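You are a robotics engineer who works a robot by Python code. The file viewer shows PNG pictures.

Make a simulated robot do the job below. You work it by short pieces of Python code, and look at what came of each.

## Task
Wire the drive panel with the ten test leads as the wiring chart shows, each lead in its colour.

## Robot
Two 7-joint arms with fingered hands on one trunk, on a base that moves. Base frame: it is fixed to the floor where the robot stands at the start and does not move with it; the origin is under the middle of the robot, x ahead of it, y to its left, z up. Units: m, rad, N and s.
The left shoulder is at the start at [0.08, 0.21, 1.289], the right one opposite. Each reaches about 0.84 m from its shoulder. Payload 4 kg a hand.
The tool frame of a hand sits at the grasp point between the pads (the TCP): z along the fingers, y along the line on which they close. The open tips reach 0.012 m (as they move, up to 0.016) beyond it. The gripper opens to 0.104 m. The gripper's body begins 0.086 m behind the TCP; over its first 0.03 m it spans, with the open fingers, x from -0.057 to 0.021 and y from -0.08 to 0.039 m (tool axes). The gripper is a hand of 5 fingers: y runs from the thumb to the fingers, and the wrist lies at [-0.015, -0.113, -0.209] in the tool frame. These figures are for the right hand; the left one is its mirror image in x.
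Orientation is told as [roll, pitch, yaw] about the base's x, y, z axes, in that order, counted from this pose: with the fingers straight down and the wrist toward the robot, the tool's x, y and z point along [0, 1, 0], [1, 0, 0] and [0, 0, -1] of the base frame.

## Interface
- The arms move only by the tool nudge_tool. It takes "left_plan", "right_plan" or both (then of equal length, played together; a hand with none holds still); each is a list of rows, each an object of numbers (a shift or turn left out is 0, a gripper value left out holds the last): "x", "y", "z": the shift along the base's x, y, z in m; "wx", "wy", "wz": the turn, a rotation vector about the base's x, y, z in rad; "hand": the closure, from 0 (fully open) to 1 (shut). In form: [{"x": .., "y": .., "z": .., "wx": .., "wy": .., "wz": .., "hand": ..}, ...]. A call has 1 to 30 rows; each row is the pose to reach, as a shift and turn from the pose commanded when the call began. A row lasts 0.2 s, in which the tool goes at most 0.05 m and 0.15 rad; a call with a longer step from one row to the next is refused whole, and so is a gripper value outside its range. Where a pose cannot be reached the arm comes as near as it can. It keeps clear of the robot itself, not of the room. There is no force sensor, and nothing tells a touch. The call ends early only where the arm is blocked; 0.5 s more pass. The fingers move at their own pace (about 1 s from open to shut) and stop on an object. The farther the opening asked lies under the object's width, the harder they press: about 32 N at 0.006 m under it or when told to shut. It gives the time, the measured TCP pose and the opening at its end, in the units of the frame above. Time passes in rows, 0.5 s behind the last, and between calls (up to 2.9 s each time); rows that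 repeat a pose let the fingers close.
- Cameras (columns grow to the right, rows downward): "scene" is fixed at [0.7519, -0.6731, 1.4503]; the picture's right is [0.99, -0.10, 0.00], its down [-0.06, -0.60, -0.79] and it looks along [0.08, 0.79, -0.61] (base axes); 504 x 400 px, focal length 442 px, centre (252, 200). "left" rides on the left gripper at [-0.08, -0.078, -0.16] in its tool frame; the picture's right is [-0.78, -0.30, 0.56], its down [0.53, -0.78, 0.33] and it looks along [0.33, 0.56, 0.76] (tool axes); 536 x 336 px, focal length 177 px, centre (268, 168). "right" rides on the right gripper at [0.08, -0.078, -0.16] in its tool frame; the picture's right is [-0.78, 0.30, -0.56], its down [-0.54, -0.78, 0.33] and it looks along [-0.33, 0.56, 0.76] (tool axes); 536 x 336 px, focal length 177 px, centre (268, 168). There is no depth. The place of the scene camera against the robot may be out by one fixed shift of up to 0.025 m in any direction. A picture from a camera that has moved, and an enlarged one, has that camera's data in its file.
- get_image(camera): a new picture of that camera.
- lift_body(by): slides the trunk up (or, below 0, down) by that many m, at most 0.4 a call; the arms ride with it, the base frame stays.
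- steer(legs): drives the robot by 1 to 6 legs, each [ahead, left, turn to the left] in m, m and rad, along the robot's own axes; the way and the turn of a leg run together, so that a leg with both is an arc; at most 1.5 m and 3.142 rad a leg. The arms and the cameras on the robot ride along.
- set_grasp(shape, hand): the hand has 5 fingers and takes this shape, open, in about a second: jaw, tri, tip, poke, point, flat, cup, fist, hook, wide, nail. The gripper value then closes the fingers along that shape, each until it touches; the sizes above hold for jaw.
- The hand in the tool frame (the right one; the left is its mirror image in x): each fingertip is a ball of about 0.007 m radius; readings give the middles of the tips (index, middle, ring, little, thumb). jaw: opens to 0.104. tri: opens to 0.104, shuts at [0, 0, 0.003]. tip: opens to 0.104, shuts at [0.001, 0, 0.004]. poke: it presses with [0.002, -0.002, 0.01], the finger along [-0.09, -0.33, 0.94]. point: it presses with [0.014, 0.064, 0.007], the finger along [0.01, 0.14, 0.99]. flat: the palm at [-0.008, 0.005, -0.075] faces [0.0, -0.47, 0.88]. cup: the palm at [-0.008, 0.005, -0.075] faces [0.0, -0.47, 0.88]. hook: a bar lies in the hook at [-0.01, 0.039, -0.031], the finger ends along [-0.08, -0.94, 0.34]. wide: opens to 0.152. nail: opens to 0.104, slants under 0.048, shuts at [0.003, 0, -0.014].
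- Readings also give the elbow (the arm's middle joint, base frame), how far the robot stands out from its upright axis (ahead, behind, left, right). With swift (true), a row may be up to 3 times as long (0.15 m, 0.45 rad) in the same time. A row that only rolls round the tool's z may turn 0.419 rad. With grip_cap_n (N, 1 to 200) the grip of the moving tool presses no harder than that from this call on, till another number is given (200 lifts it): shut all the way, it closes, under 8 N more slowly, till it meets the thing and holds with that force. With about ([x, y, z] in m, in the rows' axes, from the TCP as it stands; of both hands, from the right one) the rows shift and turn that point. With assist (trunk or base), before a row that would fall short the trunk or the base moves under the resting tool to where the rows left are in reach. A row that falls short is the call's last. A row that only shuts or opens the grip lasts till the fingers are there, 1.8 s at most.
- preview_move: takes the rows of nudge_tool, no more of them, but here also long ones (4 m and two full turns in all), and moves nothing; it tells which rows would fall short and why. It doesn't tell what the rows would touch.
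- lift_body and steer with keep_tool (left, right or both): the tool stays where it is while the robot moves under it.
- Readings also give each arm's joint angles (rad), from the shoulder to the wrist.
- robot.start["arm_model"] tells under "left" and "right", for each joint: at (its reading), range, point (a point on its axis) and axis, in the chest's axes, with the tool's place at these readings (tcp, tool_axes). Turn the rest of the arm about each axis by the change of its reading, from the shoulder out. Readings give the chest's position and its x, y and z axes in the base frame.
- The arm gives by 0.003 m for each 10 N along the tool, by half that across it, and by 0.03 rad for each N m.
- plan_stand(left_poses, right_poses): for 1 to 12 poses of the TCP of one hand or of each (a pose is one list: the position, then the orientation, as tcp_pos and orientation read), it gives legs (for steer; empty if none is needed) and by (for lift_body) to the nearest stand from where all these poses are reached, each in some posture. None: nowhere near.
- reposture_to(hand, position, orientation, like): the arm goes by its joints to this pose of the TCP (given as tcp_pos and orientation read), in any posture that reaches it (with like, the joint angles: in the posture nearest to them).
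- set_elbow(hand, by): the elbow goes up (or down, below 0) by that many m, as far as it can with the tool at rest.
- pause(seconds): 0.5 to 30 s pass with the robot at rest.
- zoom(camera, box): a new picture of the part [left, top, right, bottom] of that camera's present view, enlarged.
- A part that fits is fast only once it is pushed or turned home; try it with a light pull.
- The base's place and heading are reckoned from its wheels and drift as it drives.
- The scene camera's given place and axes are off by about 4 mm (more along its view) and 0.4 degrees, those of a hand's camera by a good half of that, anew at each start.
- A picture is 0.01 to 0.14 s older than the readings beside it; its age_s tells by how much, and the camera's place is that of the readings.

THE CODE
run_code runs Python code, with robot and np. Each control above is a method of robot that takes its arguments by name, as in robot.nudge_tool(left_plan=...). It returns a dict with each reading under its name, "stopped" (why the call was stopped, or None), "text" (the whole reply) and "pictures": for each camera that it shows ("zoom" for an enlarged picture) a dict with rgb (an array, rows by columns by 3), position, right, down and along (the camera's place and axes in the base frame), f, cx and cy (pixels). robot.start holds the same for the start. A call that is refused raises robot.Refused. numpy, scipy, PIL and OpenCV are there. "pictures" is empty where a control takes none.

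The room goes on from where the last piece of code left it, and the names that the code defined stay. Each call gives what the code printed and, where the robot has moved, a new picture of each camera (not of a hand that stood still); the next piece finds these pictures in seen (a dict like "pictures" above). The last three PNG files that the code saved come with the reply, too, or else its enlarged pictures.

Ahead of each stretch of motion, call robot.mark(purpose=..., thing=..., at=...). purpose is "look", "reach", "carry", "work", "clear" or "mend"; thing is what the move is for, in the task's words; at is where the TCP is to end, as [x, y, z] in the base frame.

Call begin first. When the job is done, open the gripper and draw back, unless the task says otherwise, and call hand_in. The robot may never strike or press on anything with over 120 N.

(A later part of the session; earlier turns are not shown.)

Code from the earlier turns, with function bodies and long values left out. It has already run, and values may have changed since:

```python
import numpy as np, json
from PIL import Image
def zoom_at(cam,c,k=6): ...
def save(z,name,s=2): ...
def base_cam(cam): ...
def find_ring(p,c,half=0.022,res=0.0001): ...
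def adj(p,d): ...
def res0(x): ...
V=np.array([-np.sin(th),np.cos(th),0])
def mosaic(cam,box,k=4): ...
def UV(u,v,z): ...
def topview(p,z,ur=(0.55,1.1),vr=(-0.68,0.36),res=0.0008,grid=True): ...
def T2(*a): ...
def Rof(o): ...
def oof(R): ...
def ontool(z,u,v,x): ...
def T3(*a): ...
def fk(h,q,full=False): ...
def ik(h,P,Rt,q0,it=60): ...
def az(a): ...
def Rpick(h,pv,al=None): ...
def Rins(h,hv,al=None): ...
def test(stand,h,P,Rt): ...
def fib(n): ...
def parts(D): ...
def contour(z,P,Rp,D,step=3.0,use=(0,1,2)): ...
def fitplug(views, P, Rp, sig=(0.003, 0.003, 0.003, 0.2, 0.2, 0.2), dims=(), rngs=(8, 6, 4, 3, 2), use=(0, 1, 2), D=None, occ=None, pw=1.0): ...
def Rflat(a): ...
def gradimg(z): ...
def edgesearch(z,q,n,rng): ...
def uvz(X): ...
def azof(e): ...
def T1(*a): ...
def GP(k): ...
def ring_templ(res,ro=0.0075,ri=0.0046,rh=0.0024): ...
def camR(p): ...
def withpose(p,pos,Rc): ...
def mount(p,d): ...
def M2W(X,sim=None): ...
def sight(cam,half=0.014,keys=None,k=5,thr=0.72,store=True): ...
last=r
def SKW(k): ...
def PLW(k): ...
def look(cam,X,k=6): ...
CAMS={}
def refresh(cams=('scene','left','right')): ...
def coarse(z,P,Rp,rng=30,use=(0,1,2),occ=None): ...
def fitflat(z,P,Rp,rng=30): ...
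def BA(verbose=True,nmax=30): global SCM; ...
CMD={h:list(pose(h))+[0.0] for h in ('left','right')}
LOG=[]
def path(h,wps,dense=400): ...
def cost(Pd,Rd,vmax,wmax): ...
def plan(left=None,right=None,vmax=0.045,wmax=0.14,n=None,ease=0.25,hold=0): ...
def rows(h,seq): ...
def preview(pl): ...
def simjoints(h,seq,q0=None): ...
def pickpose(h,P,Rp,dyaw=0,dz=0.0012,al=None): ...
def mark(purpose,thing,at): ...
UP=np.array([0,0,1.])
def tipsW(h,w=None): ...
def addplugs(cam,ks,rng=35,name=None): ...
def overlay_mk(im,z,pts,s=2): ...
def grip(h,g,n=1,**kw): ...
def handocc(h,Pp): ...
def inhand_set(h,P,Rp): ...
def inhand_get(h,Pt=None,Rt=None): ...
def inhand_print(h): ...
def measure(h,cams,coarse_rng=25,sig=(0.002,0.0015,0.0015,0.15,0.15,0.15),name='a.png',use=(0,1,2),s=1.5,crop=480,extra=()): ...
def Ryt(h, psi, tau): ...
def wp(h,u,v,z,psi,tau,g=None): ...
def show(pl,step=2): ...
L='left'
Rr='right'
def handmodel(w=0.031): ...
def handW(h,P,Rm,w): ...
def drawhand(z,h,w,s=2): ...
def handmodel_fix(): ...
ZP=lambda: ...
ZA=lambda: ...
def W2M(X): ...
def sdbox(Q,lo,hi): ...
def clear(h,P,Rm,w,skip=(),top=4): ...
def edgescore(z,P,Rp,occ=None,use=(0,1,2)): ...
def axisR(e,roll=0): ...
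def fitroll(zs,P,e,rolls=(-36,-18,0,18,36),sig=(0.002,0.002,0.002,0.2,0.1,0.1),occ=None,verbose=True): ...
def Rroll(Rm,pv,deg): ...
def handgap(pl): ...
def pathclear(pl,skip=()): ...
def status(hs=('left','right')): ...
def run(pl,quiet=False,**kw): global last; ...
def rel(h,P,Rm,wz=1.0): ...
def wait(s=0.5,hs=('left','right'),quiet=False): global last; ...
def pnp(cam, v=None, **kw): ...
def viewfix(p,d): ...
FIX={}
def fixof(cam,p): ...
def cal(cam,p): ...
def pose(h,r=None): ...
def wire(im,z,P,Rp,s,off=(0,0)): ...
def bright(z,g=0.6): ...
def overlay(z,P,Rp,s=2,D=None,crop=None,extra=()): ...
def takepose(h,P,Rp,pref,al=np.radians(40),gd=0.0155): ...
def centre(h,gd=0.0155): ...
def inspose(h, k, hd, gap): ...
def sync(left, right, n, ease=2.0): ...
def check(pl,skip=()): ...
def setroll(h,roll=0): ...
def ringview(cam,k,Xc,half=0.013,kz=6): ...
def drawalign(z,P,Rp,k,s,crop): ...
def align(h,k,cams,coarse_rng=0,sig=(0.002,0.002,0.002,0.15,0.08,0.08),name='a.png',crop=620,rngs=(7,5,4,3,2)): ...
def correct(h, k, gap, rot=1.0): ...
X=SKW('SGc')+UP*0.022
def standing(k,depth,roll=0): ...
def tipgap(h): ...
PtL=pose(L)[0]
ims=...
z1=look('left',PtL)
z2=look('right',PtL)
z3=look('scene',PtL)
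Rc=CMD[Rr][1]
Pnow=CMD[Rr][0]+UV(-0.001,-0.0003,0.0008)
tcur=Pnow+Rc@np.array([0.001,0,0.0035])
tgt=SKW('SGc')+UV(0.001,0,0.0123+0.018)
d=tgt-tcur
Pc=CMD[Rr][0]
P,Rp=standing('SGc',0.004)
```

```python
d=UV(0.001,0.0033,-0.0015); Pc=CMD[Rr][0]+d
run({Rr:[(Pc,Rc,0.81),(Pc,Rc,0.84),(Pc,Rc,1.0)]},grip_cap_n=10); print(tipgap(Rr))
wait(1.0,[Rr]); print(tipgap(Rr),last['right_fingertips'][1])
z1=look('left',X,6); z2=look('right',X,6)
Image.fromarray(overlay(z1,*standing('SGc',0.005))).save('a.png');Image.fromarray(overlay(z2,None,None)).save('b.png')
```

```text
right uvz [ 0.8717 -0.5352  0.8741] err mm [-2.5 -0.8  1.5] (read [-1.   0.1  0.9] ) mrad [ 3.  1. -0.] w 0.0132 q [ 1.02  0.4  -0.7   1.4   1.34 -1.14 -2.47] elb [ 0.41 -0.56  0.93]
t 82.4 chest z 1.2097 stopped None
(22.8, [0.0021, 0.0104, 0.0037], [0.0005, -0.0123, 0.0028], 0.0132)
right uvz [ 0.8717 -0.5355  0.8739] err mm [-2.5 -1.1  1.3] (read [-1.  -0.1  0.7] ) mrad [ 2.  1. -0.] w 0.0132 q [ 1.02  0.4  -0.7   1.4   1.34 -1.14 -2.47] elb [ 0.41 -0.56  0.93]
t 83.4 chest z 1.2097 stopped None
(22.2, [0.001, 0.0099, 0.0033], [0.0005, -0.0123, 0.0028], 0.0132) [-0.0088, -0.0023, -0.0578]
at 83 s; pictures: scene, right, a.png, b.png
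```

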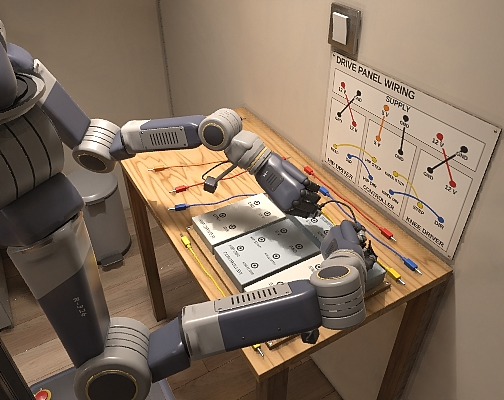

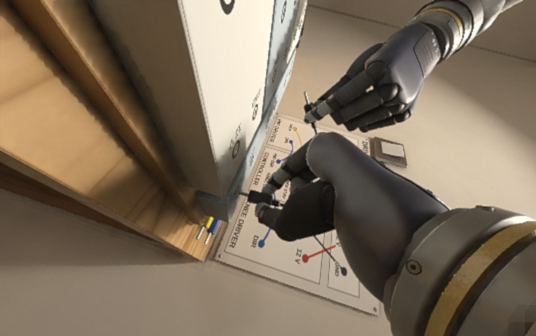

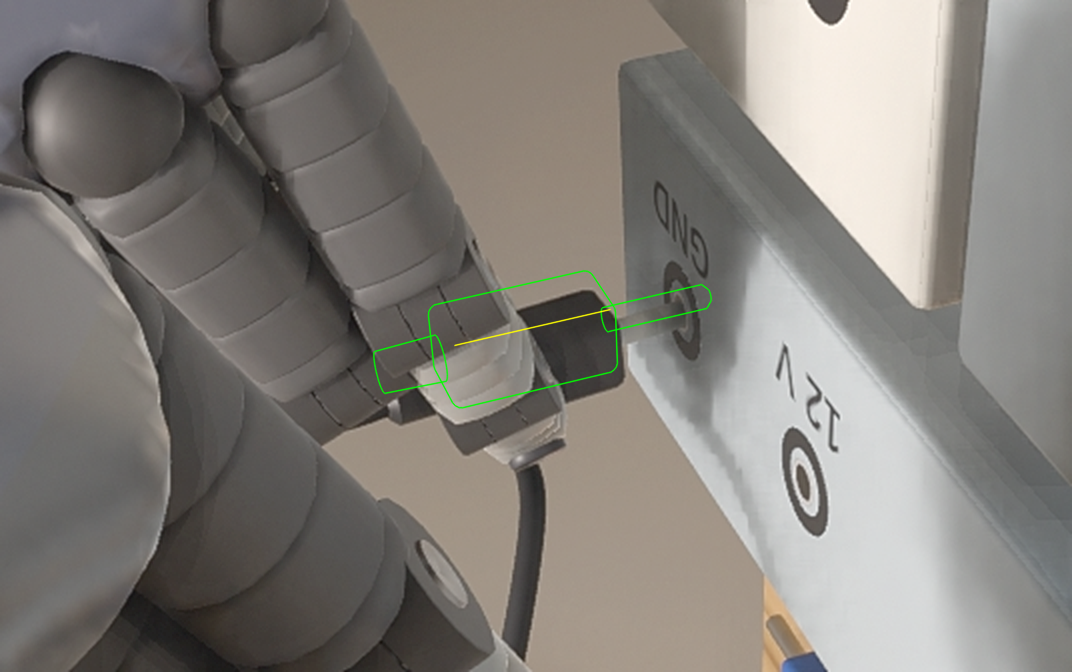

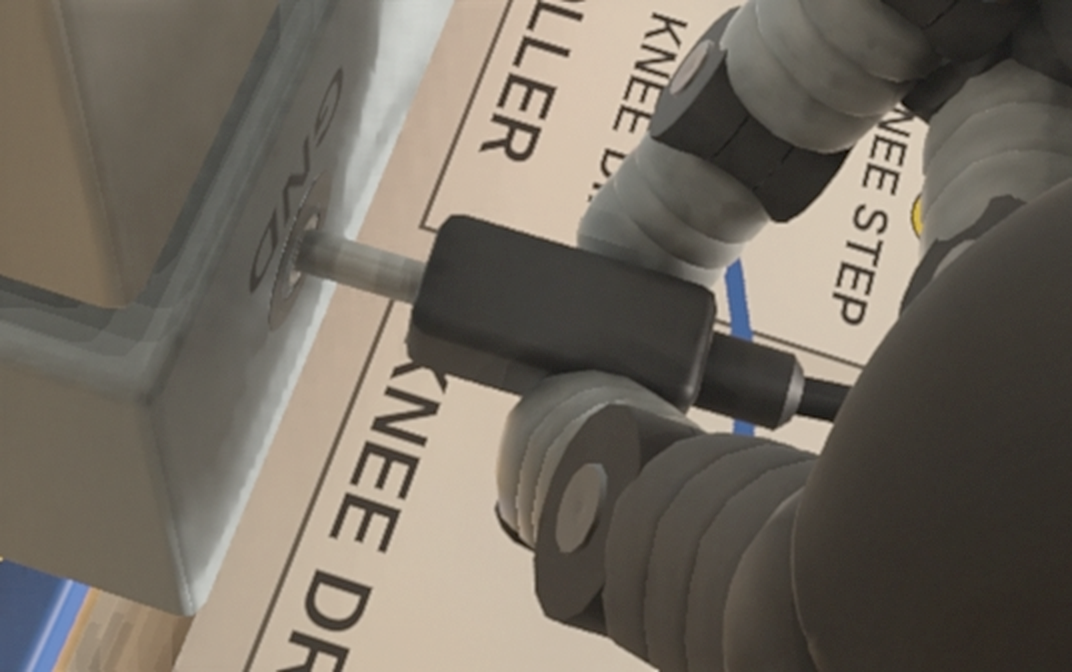

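```python
mark('work','black test lead',CMD[Rr][0]-UP*0.014)
Pc=CMD[Rr][0]
run({Rr:[(Pc-UP*d,Rc,1.0) for d in (0.001,0.004,0.008,0.012,0.014)]},grip_cap_n=14); print(tipgap(Rr))
pnp(L)
z1=look('left',X,6); z2=look('right',X,6)
Image.fromarray(overlay(z1,*standing('SGc',0.0163))).save('a.png');Image.fromarray(overlay(z2,None,None)).save('b.png')
```

```text
right uvz [ 0.8703 -0.536   0.8648] err mm [-3.9 -1.6  6.2] (read [-1.4 -1.9  6.7] ) mrad [ 8. -7. -1.] w 0.0123 q [ 1.01  0.39 -0.69  1.36  1.36 -1.13 -2.52] elb [ 0.41 -0.56  0.93]
t 84.6 chest z 1.2101 stopped None
(21.2, [0.001, 0.0099, 0.0033], [-0.003, -0.0109, 0.0022], 0.0123)
left 16 mean off mm [0.26 0.19] score 0.92
  pnp left 14 [ 0.7 -0.8 -0.6 -0.7  0.1 -1.3] px 0.04
at 85 s; pictures: scene, right, a.png, b.png
```

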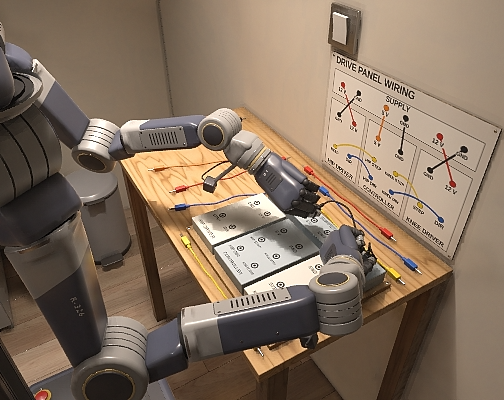

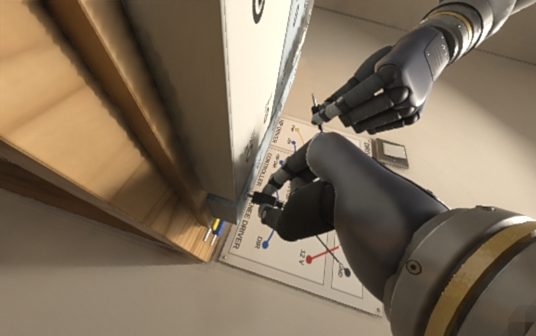

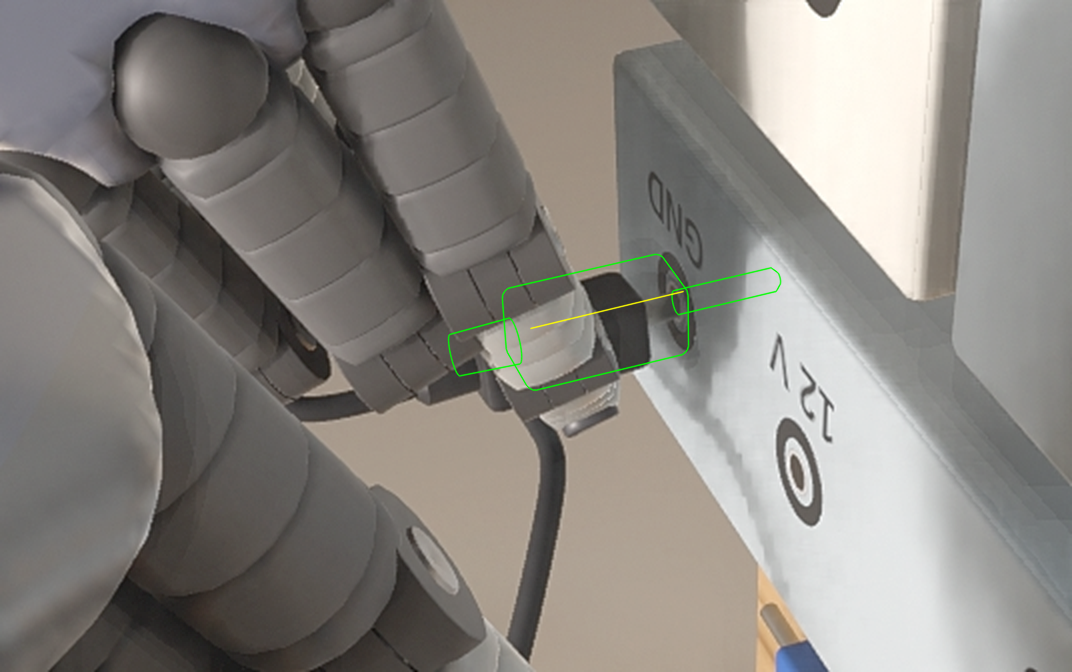

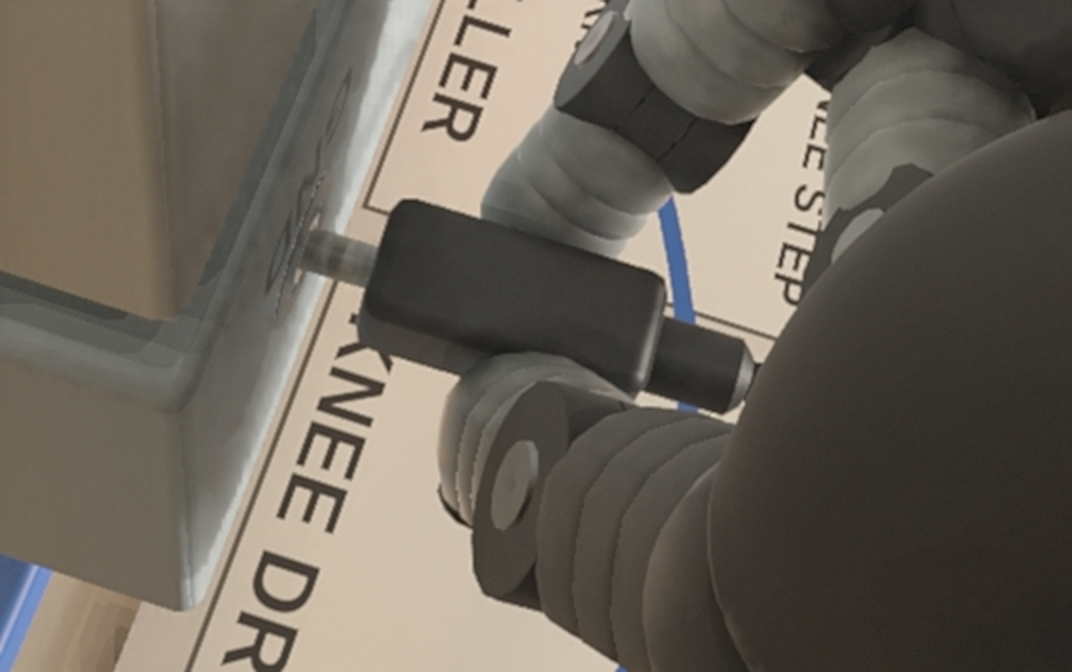

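```python
wait(0.8,[Rr]); print(tipgap(Rr))
z1=look('left',X,6); z2=look('right',X,6)
Image.fromarray(overlay(z2,None,None)).save('b.png')
```

```text
right uvz [ 0.8704 -0.536   0.8645] err mm [-3.8 -1.6  5.9] (read [-1.3 -1.8  6.4] ) mrad [ 8. -6. -1.] w 0.0122 q [ 1.01  0.39 -0.69  1.36  1.36 -1.13 -2.52] elb [ 0.41 -0.56  0.93]
t 85.4 chest z 1.21 stopped None
(21.2, [0.001, 0.0099, 0.0033], [-0.003, -0.0109, 0.0022], 0.0122)
at 85 s; pictures: scene, b.png
```

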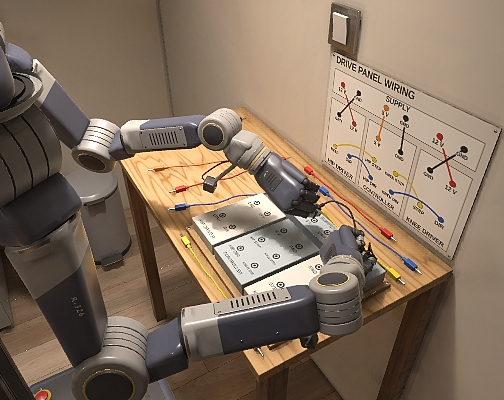

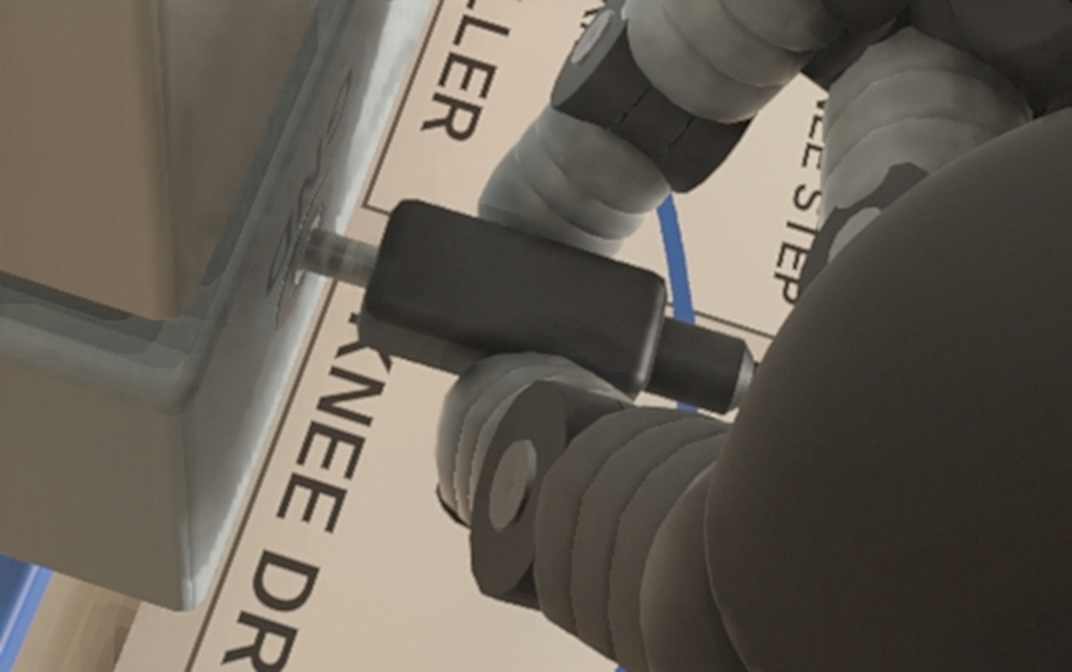

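```python
Pc=CMD[Rr][0]
run({Rr:[(Pc-UP*d+V*min(d,0.004)*0.35,Rc,1.0) for d in (0.0,0.003,0.006,0.009,0.010)]},grip_cap_n=20); print(tipgap(Rr))
pnp(L)
z1=look('left',X,6); z2=look('right',X,6)
Image.fromarray(overlay(z1,*standing('SGc',0.0163))).save('a.png');Image.fromarray(overlay(z2,None,None)).save('b.png')
```

```text
right uvz [ 0.8698 -0.5344  0.8594] err mm [-4.4 -1.4 10.8] (read [-2.4 -2.4 10.1] ) mrad [ 11. -12.  -4.] w 0.0107 q [ 1.01  0.38 -0.69  1.35  1.36 -1.12 -2.55] elb [ 0.41 -0.56  0.92]
t 86.8 chest z 1.2096 stopped None
(21.7, [0.001, 0.0099, 0.0033], [-0.0073, -0.01, 0.0009], 0.0107)
left 16 mean off mm [0.27 0.18] score 0.92
  pnp left 14 [ 0.7 -0.7 -0.6 -0.7  0.4 -1.1] px 0.03
at 87 s; pictures: scene, right, a.png, b.png
```

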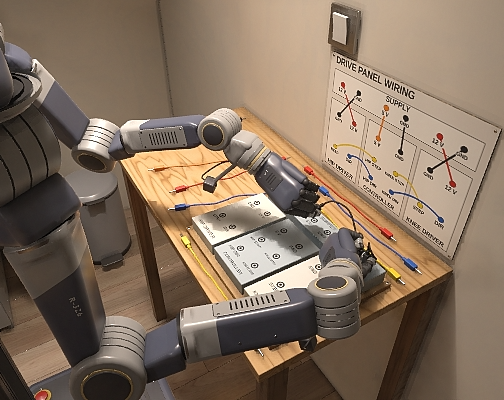

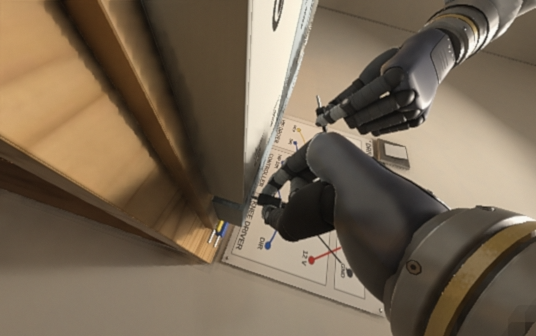

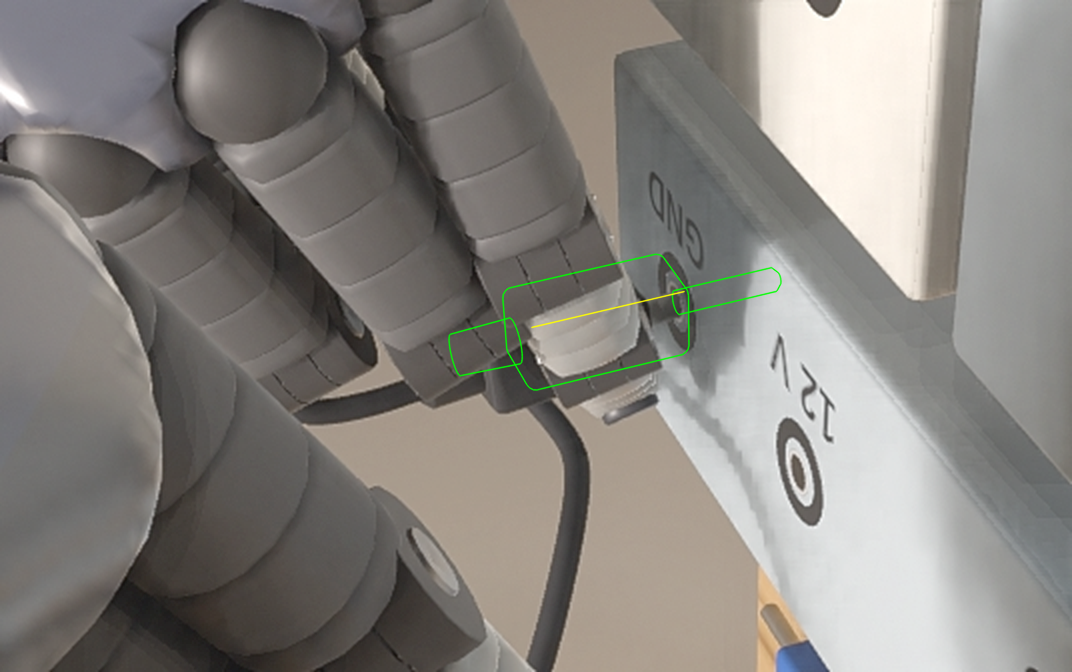

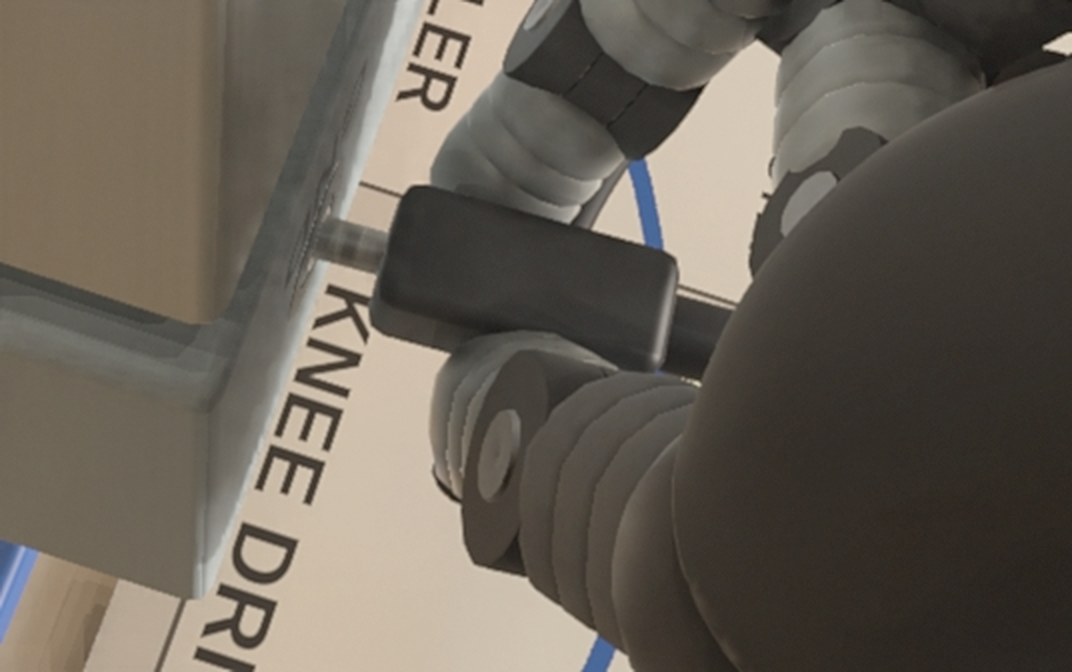

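```python
Pc=CMD[Rr][0]; mark('mend','black test lead',Pc+UP*0.02)
P1=Pc+UP*0.012-V*0.0014
run({Rr:[(Pc+UP*0.006-V*0.0007,Rc,1.0),(P1,Rc,1.0),(P1,Rc,0.81),(P1+UP*0.004,Rc,0.81),(P1+UP*0.008,Rc,0.81)]},grip_cap_n=10); print(tipgap(Rr))
pnp(L)
P,Rp=standing('SGc',0.009); inhand_set(Rr,P,Rp); setroll(Rr,0)
z1=look('left',X,6); z2=look('right',X,6)
Image.fromarray(overlay(z1,P,Rp)).save('a.png');Image.fromarray(overlay(z2,P,Rp)).save('b.png')
```

```text
right uvz [ 0.8702 -0.5351  0.8697] err mm [-4.  -0.7  1.1] (read [-1.4 -0.2  0.5] ) mrad [ 4.  2. -0.] w 0.02 q [ 1.01  0.39 -0.68  1.39  1.34 -1.15 -2.48] elb [ 0.41 -0.56  0.92]
t 88.9 chest z 1.209 stopped None
(34.9, [0.0003, 0.017, 0.004], [0.0014, -0.0179, 0.0031], 0.02)
left 15 mean off mm [1.15 1.11] score 0.93
  pnp left 14 [ 0.6 -2.2 -1.1 -0.3  0.6 -2.3] px 0.04
at 89 s; pictures: scene, right, a.png, b.png
```

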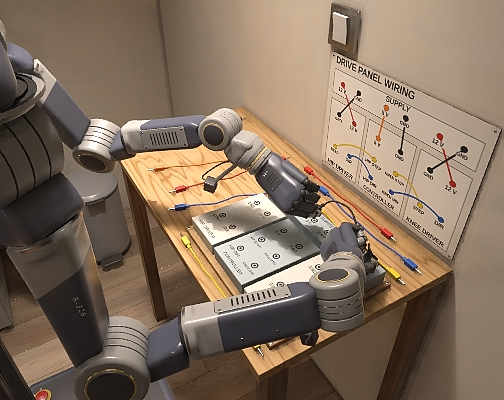

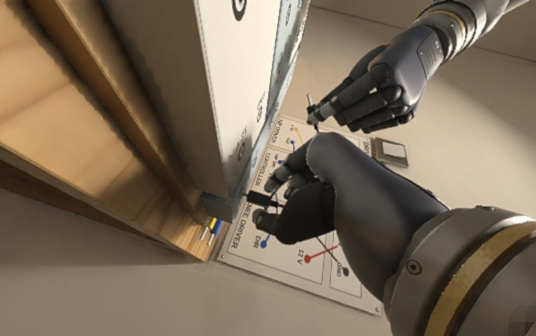

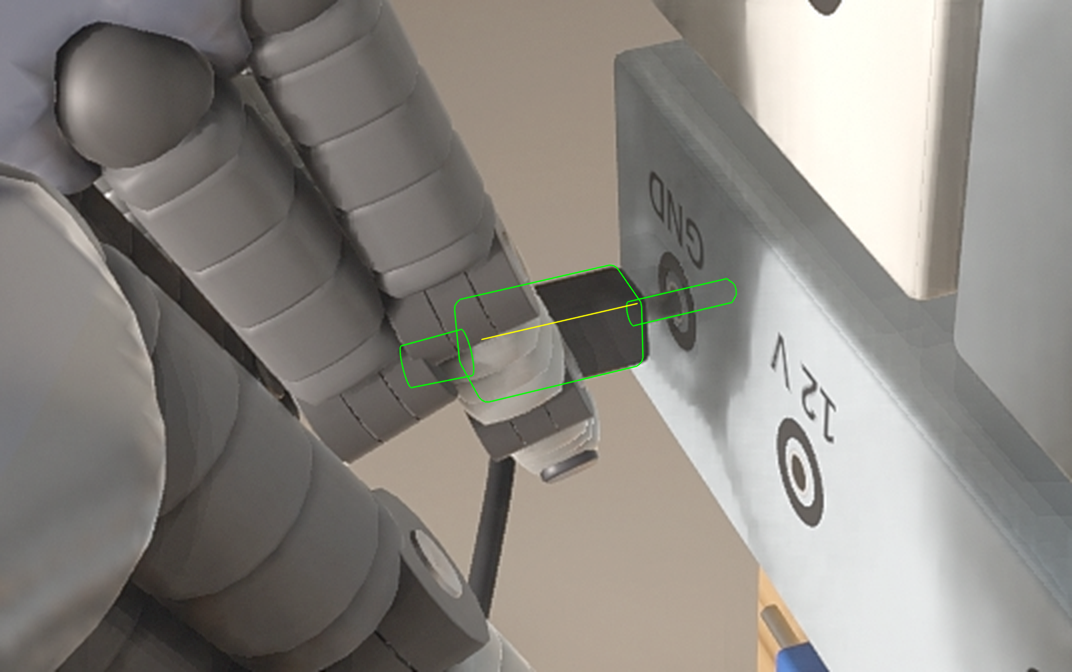

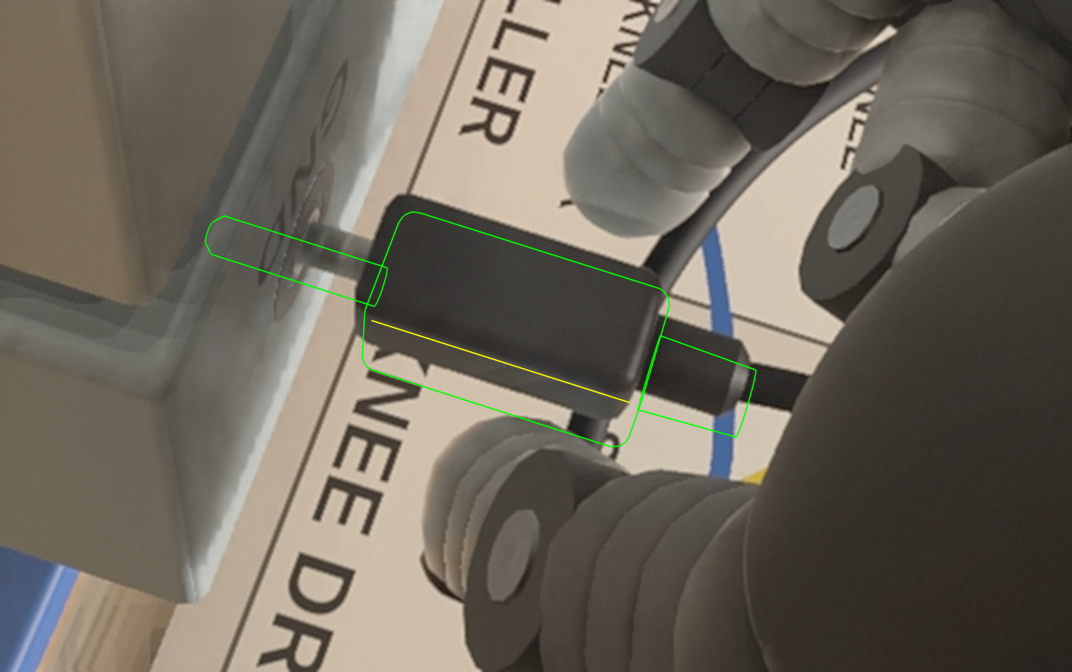

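```python
def selfring(cam,k,Xc,uv=None):
    z=look(cam,Xc,6); return z
# in-hand place from the hand's own camera, depth along the view fixed by the left camera
zs=[look('right',X,6),look('left',X,6)]
d,sc=coarse(zs[0],P,Rp,30); z=zs[0]; dep=(P-z['position'])@z['along']; sh=(z['right']*d[0]+z['down']*d[1])*dep/z['f']
print('camera reading off by',np.round(1000*uvz(-sh),1))
FIX[Rr]=(np.array(CAMS[Rr]['position']),np.r_[-sh,0,0,0])
zs=align(Rr,'SGc',['right','left'])
print(np.round(1000*uvz(centre(Rr,0.018)),1)); status([Rr])
```

```text
camera reading off by [ 0.9 -1.2  1.2]
  ring right 0.33 shift mm nan
  ring left 0.73 shift mm 0.22
right in hand: alpha 27.9 skew -3.3 roll -0.8 tip [32.  -3.2 20.7] pinch in plug [-19.4   0.7  -0.6]
  rms 0.24 tip-socket mm [ 0.3 -0.7 -9.2] tilt deg [-0.5 -1.9]
[ 0.7 -1.2 -1.2]
right uvz [ 0.8711 -0.5363  0.8709] err mm [-3.1 -1.9  2.3] (read [-1.4 -0.2  0.5] ) mrad [ 4.  2. -0.] w 0.02 q [ 1.01  0.39 -0.68  1.39  1.34 -1.15 -2.48] elb [ 0.41 -0.56  0.92]
t 88.9 chest z 1.209 stopped None
at 89 s; pictures: a.png
```

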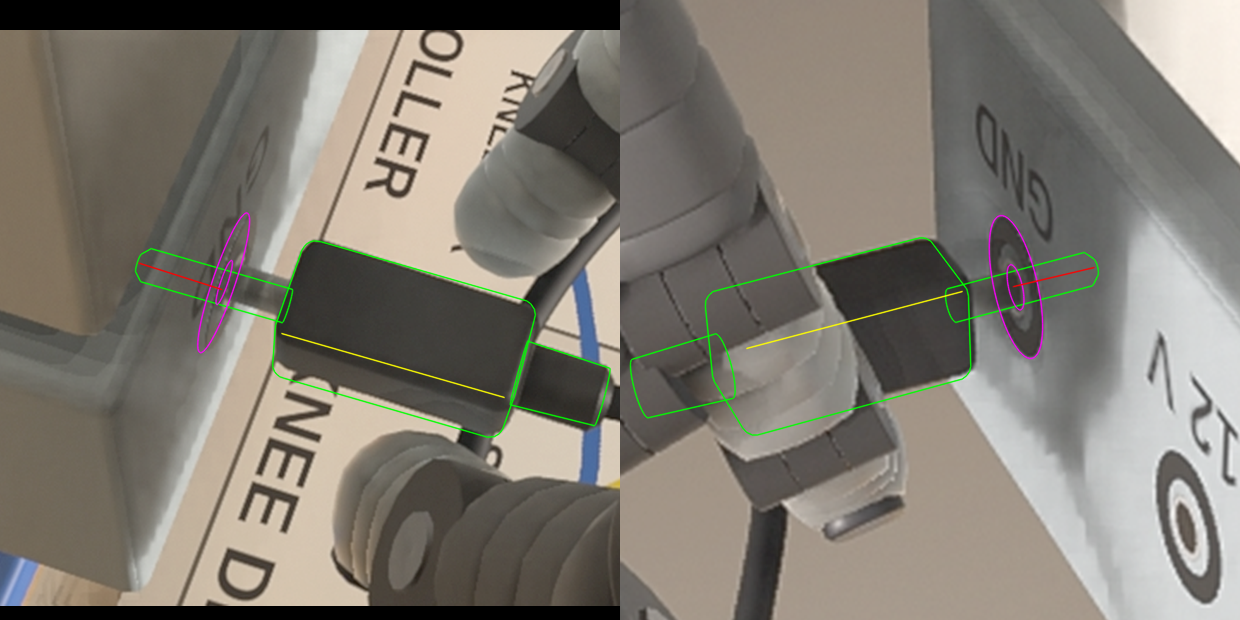

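```python
Pc=CMD[Rr][0]+UV(0.0005,-0.0003,-0.0005); mark('work','black test lead',Pc-UP*0.007)
run({Rr:[(Pc,Rc,0.85),(Pc,Rc,1.0)]},grip_cap_n=14,quiet=True)
seq=[(0,0,0),(0,0,-0.003),(-0.001,0,-0.006),(-0.0025,0,-0.007),(-0.0015,-0.0018,-0.0075),(0.0005,-0.0015,-0.008),(0.0005,0.0012,-0.0085),(-0.002,0.0012,-0.009),(-0.0015,0,-0.009)]
run({Rr:[(Pc+UV(*d),Rc,1.0) for d in seq]}); print(tipgap(Rr))
pnp(L)
z1=look('left',X,6); z2=look('right',X,6)
Image.fromarray(overlay(z1,P,Rp)).save('a.png');Image.fromarray(overlay(z2,None,None)).save('b.png')
```

```text
right uvz [ 0.8709 -0.5347  0.8638] err mm [-2.3  0.   4.7] (read [-0.6 -1.   4.3] ) mrad [ 6. -8. -3.] w 0.0124 q [ 1.01  0.38 -0.68  1.37  1.35 -1.14 -2.52] elb [ 0.41 -0.55  0.93]
t 92.1 chest z 1.2097 stopped None
(22.1, [0.0019, 0.0111, 0.0028], [-0.002, -0.0107, 0.0024], 0.0124)
left 15 mean off mm [1.2 1.1] score 0.93
  pnp left 14 [ 0.7 -2.2 -1.1 -0.1  0.6 -2.1] px 0.03
at 92 s; pictures: scene, right, a.png, b.png
```

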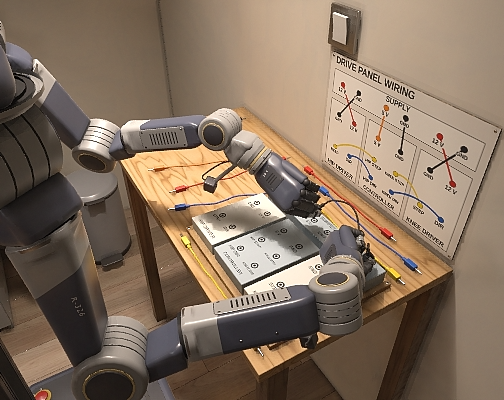

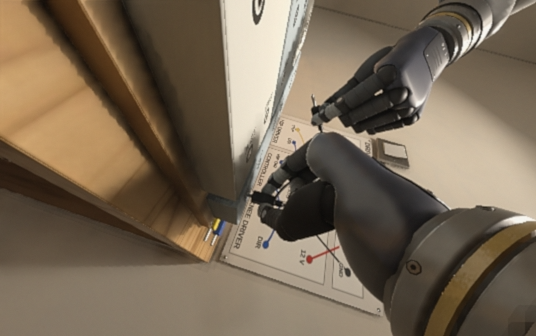

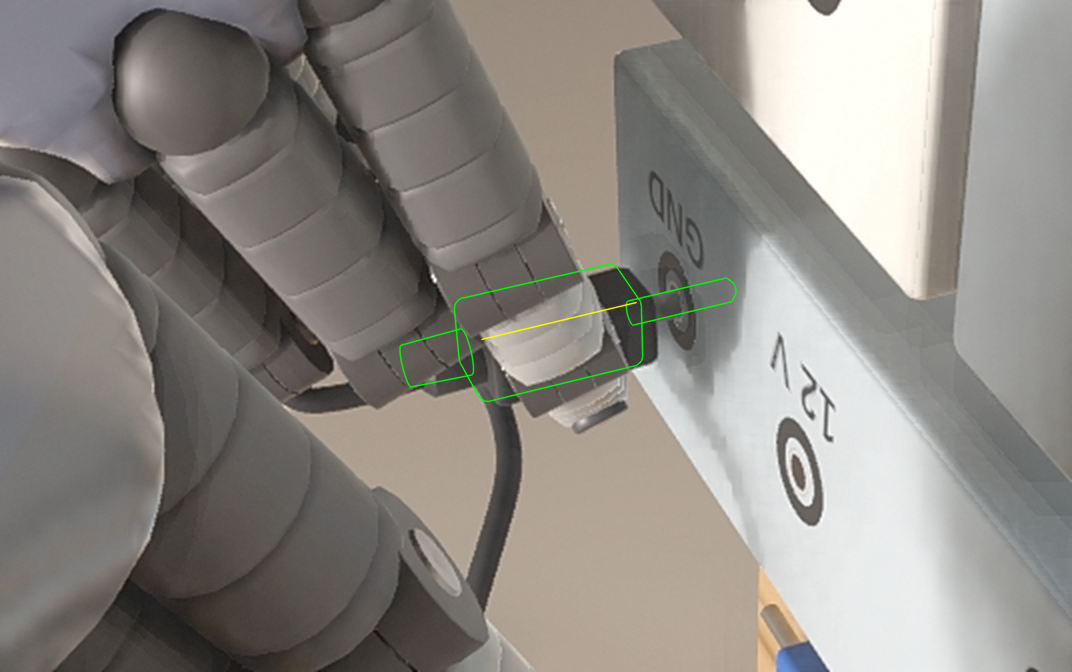

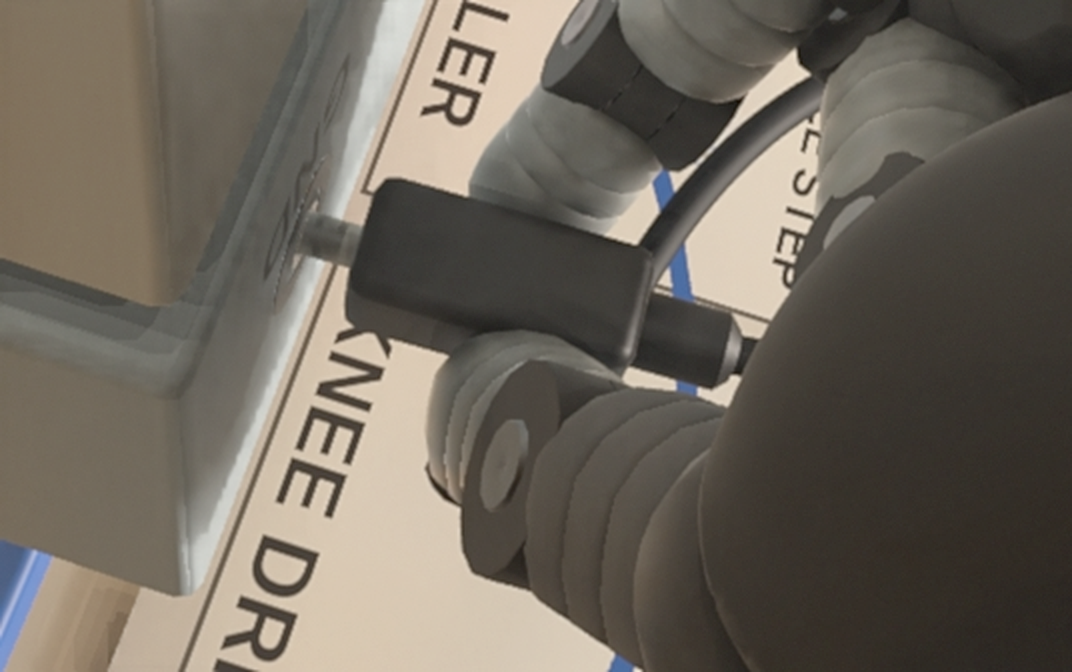

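```python
Pc=CMD[Rr][0]
def rock(n,dz,amp=0.0016,per=4,ph=0):
    o=[]
    for i in range(1,n+1):
        a=2*np.pi*i/per+ph; k=0 if i==n else 1
        o.append(UV(k*amp*np.cos(a),k*amp*np.sin(a),-dz*min(i/(n-1),1)))
    return o
run({Rr:[(Pc+d,Rc,1.0) for d in rock(9,0.007)]},grip_cap_n=16); print(tipgap(Rr))
z1=look('left',X,6); z2=look('right',X,6)
Image.fromarray(overlay(z1,*standing('SGc',0.0163))).save('a.png');Image.fromarray(overlay(z2,None,None)).save('b.png')
```

```text
right uvz [ 0.8702 -0.5344  0.8588] err mm [-3.   0.3  6.7] (read [-1.  -0.4  8.7] ) mrad [13. -3.  1.] w 0.0103 q [ 1.    0.38 -0.67  1.35  1.36 -1.14 -2.53] elb [ 0.42 -0.56  0.93]
t 94.1 chest z 1.2079 stopped None
(25.1, [0.0102, 0.0083, 0.0027], [-0.0051, -0.0115, 0.0004], 0.0103)
at 94 s; pictures: scene, right, a.png, b.png
```

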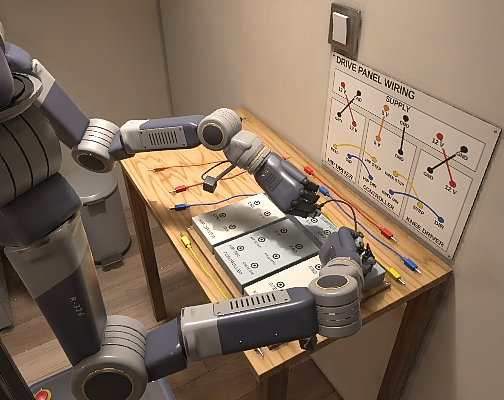

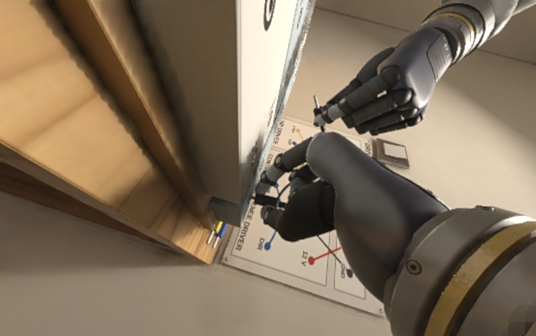

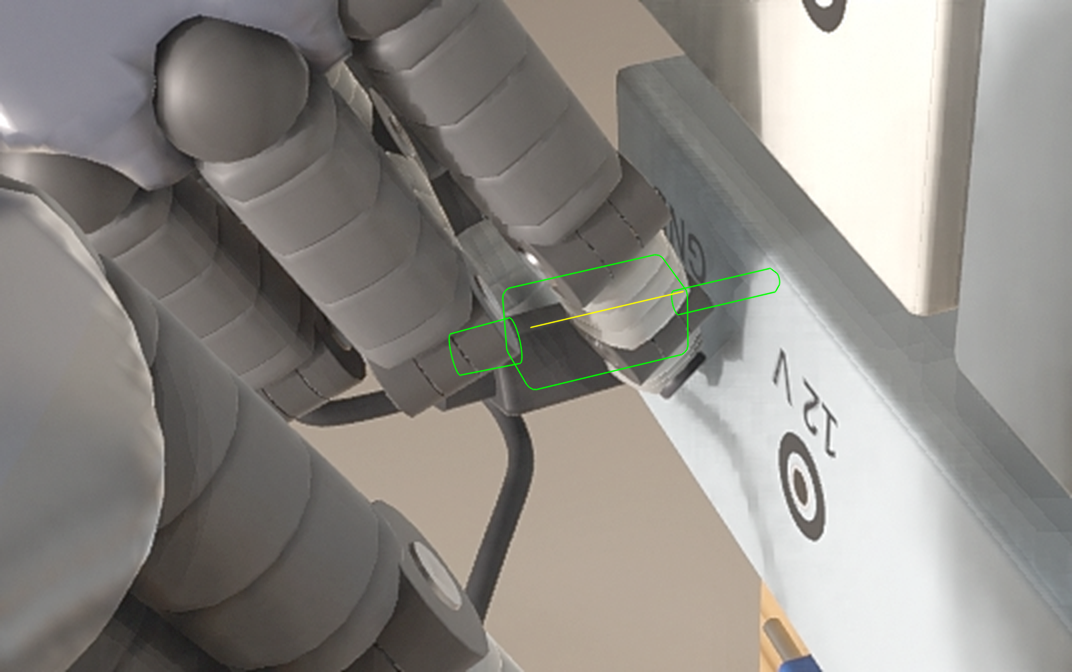

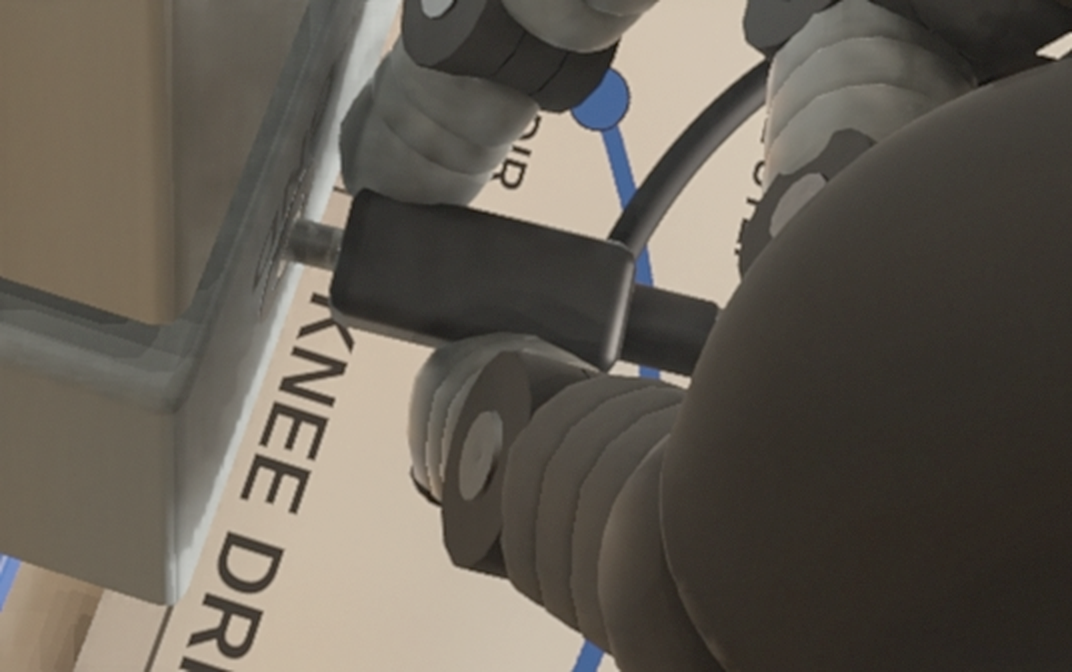

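```python
Pc=CMD[Rr][0]; 
Pb=UV(0.8745,-0.5345,SKW('SGc')[2]+0.0355+0.0015)
mark('mend','black test lead',Pb)
P1=Pc+UP*0.008
run({Rr:[(Pc+UP*0.005,Rc,1.0),(P1,Rc,0.80),(P1,Rc,0.80),((P1+Pb)/2,Rc,0.80),(Pb,Rc,0.81)]},grip_cap_n=6); print(tipgap(Rr))
pnp(L)
def fixby(cam,P,Rp,rng=30):
    # shift this view's camera so that a plug of known place lies where it is seen
    z=look(cam,P-Rp[:,0]*0.012,6); d,sc=coarse(z,P,Rp,rng,use=(0,2)); dep=(P-z['position'])@z['along']; sh=(z['right']*d[0]+z['down']*d[1])*dep/z['f']
    FIX[cam]=(np.array(CAMS[cam]['position']),fixof(cam,CAMS[cam])+np.r_[-sh,0,0,0]); print('  fix',cam,np.round(1000*uvz(-sh),1),round(sc,1))
P,Rp=standing('SGc',0.012,-10)
z1=look('left',X,6); z2=look('right',X,6)
Image.fromarray(overlay(z1,P,Rp)).save('a.png');Image.fromarray(overlay(z2,P,Rp)).save('b.png')
```

```text
right uvz [ 0.8715 -0.5333  0.8795] err mm [-3.   1.2  0.5] (read [-2.2  0.1  0.5] ) mrad [3. 2. 1.] w 0.0204 q [ 1.    0.4  -0.67  1.41  1.33 -1.16 -2.45] elb [ 0.41 -0.56  0.93]
t 95.6 chest z 1.2091 stopped None
(35.8, [0.0, 0.0176, 0.0038], [-0.0004, -0.0182, 0.003], 0.0204)
left 15 mean off mm [2.11 0.07] score 0.92
  pnp left 13 [ 0.3 -1.5 -1.4  0.4  1.6  0.8] px 0.04
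at 96 s; pictures: scene, right, a.png, b.png
```

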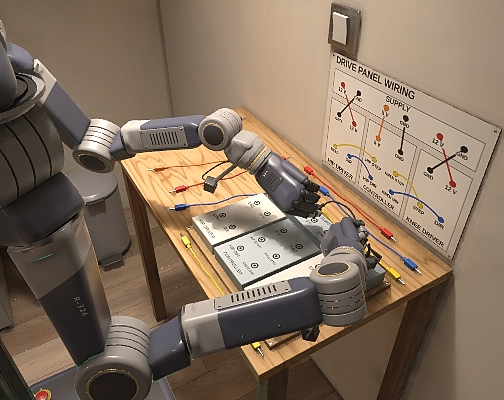

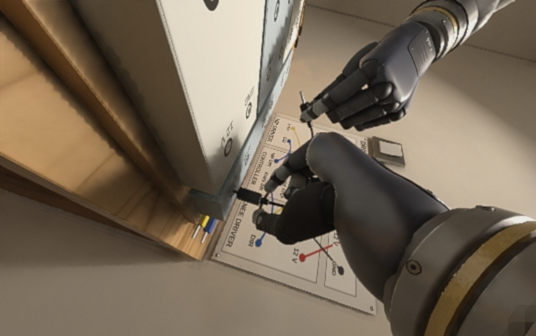

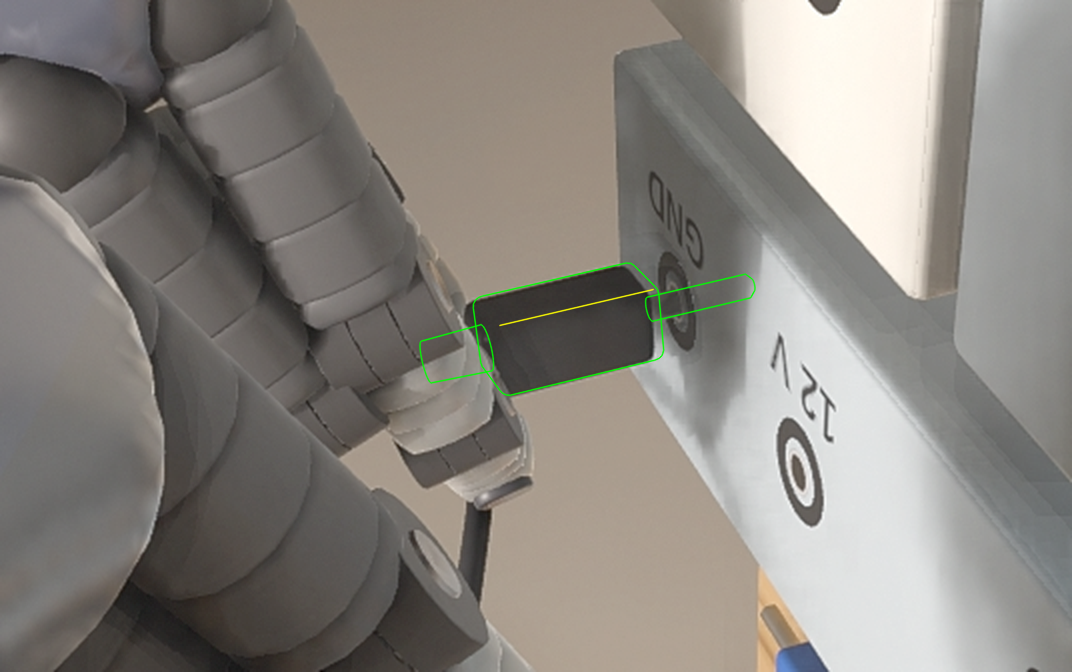

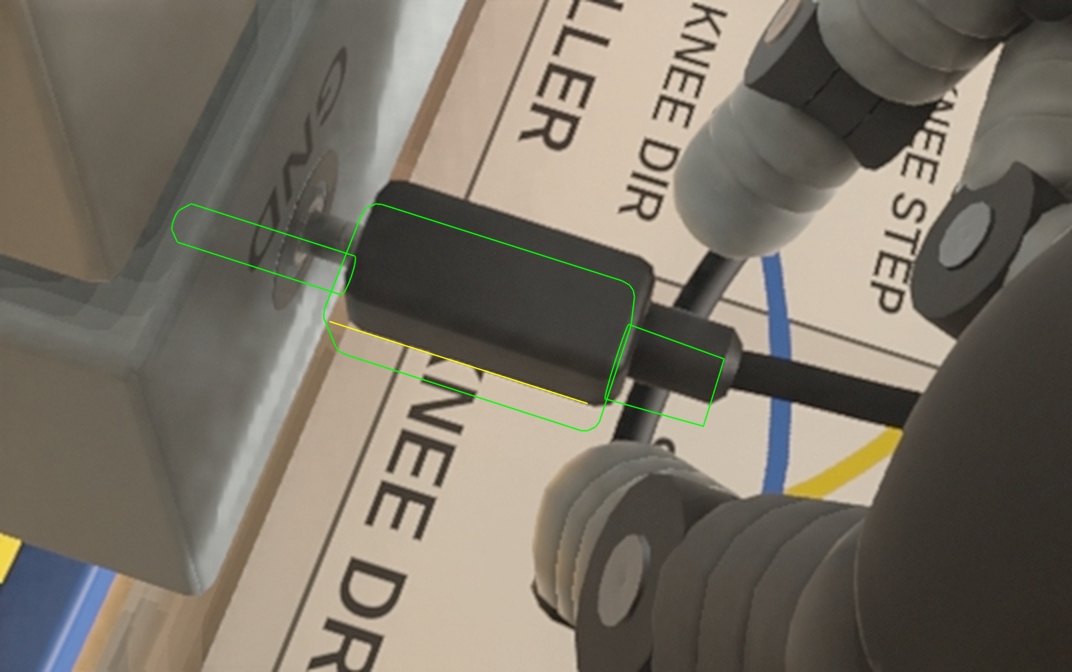

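```python
P,Rp=standing('SGc',0.0108,0); fixby(Rr,P,Rp,35); inhand_set(Rr,P,Rp)
zs=align(Rr,'SGc',['right','left'],sig=(0.002,0.001,0.001,0.2,0.02,0.02),name='c.png')
def centre(h,gd=0.0155):
    P,Rp=inhand_get(h); Pt,Rt=pose(h); tc=Pt+Rt@(np.array([0.0007*(1 if h=='right' else -1),-0.0012,0.0033])); return (P-Rp[:,0]*gd)-tc
d=centre(Rr,0.0315); print(np.round(1000*uvz(d),1))
Pc=CMD[Rr][0]+d; mark('work','black test lead',Pc-UP*0.011)
run({Rr:[(Pc,Rc,0.83),(Pc,Rc,0.88),(Pc,Rc,1.0)]},grip_cap_n=6); print(tipgap(Rr))
save(look('right',X,6),'a.png')
run({Rr:[(Pc-UP*dd,Rc,1.0) for dd in (0.002,0.005,0.008,0.011)]}); print(tipgap(Rr))
save(look('right',X,6),'b.png')
```

```text
fix right [ 1.2 -1.8  0.3] 5.3
  ring right 0.39 shift mm nan
  ring left 0.73 shift mm 0.18
right in hand: alpha 28.1 skew -1.4 roll 8.2 tip [42.2 -3.5 23.9] pinch in plug [-30.8   1.8   2.1]
  rms 0.26 tip-socket mm [ -0.1   0.4 -10.8] tilt deg [-0.3  0. ]
[-1.3 -1.2  1.5]
right uvz [ 0.8691 -0.5362  0.8824] err mm [-4.1 -0.5  1.9] (read [-1.6 -2.1  0.7] ) mrad [3. 1. 0.] w 0.0123 q [ 1.01  0.4  -0.67  1.42  1.33 -1.17 -2.45] elb [ 0.42 -0.56  0.92]
t 96.8 chest z 1.2092 stopped None
(18.7, [0.0002, 0.0092, 0.0035], [0.0016, -0.0094, 0.0022], 0.0123)
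right uvz [ 0.8696 -0.5355  0.8772] err mm [-3.6  0.2  7.7] (read [-0.8 -1.4  7.9] ) mrad [ 10. -11.  -1.] w 0.0094 q [ 1.    0.39 -0.66  1.4   1.34 -1.16 -2.48] elb [ 0.42 -0.56  0.93]
t 97.9 chest z 1.2097 stopped None
(19.1, [0.0002, 0.0092, 0.0035], [-0.0024, -0.0096, 0.0017], 0.0094)
at 98 s; pictures: scene, right, c.png, a.png, b.png
```

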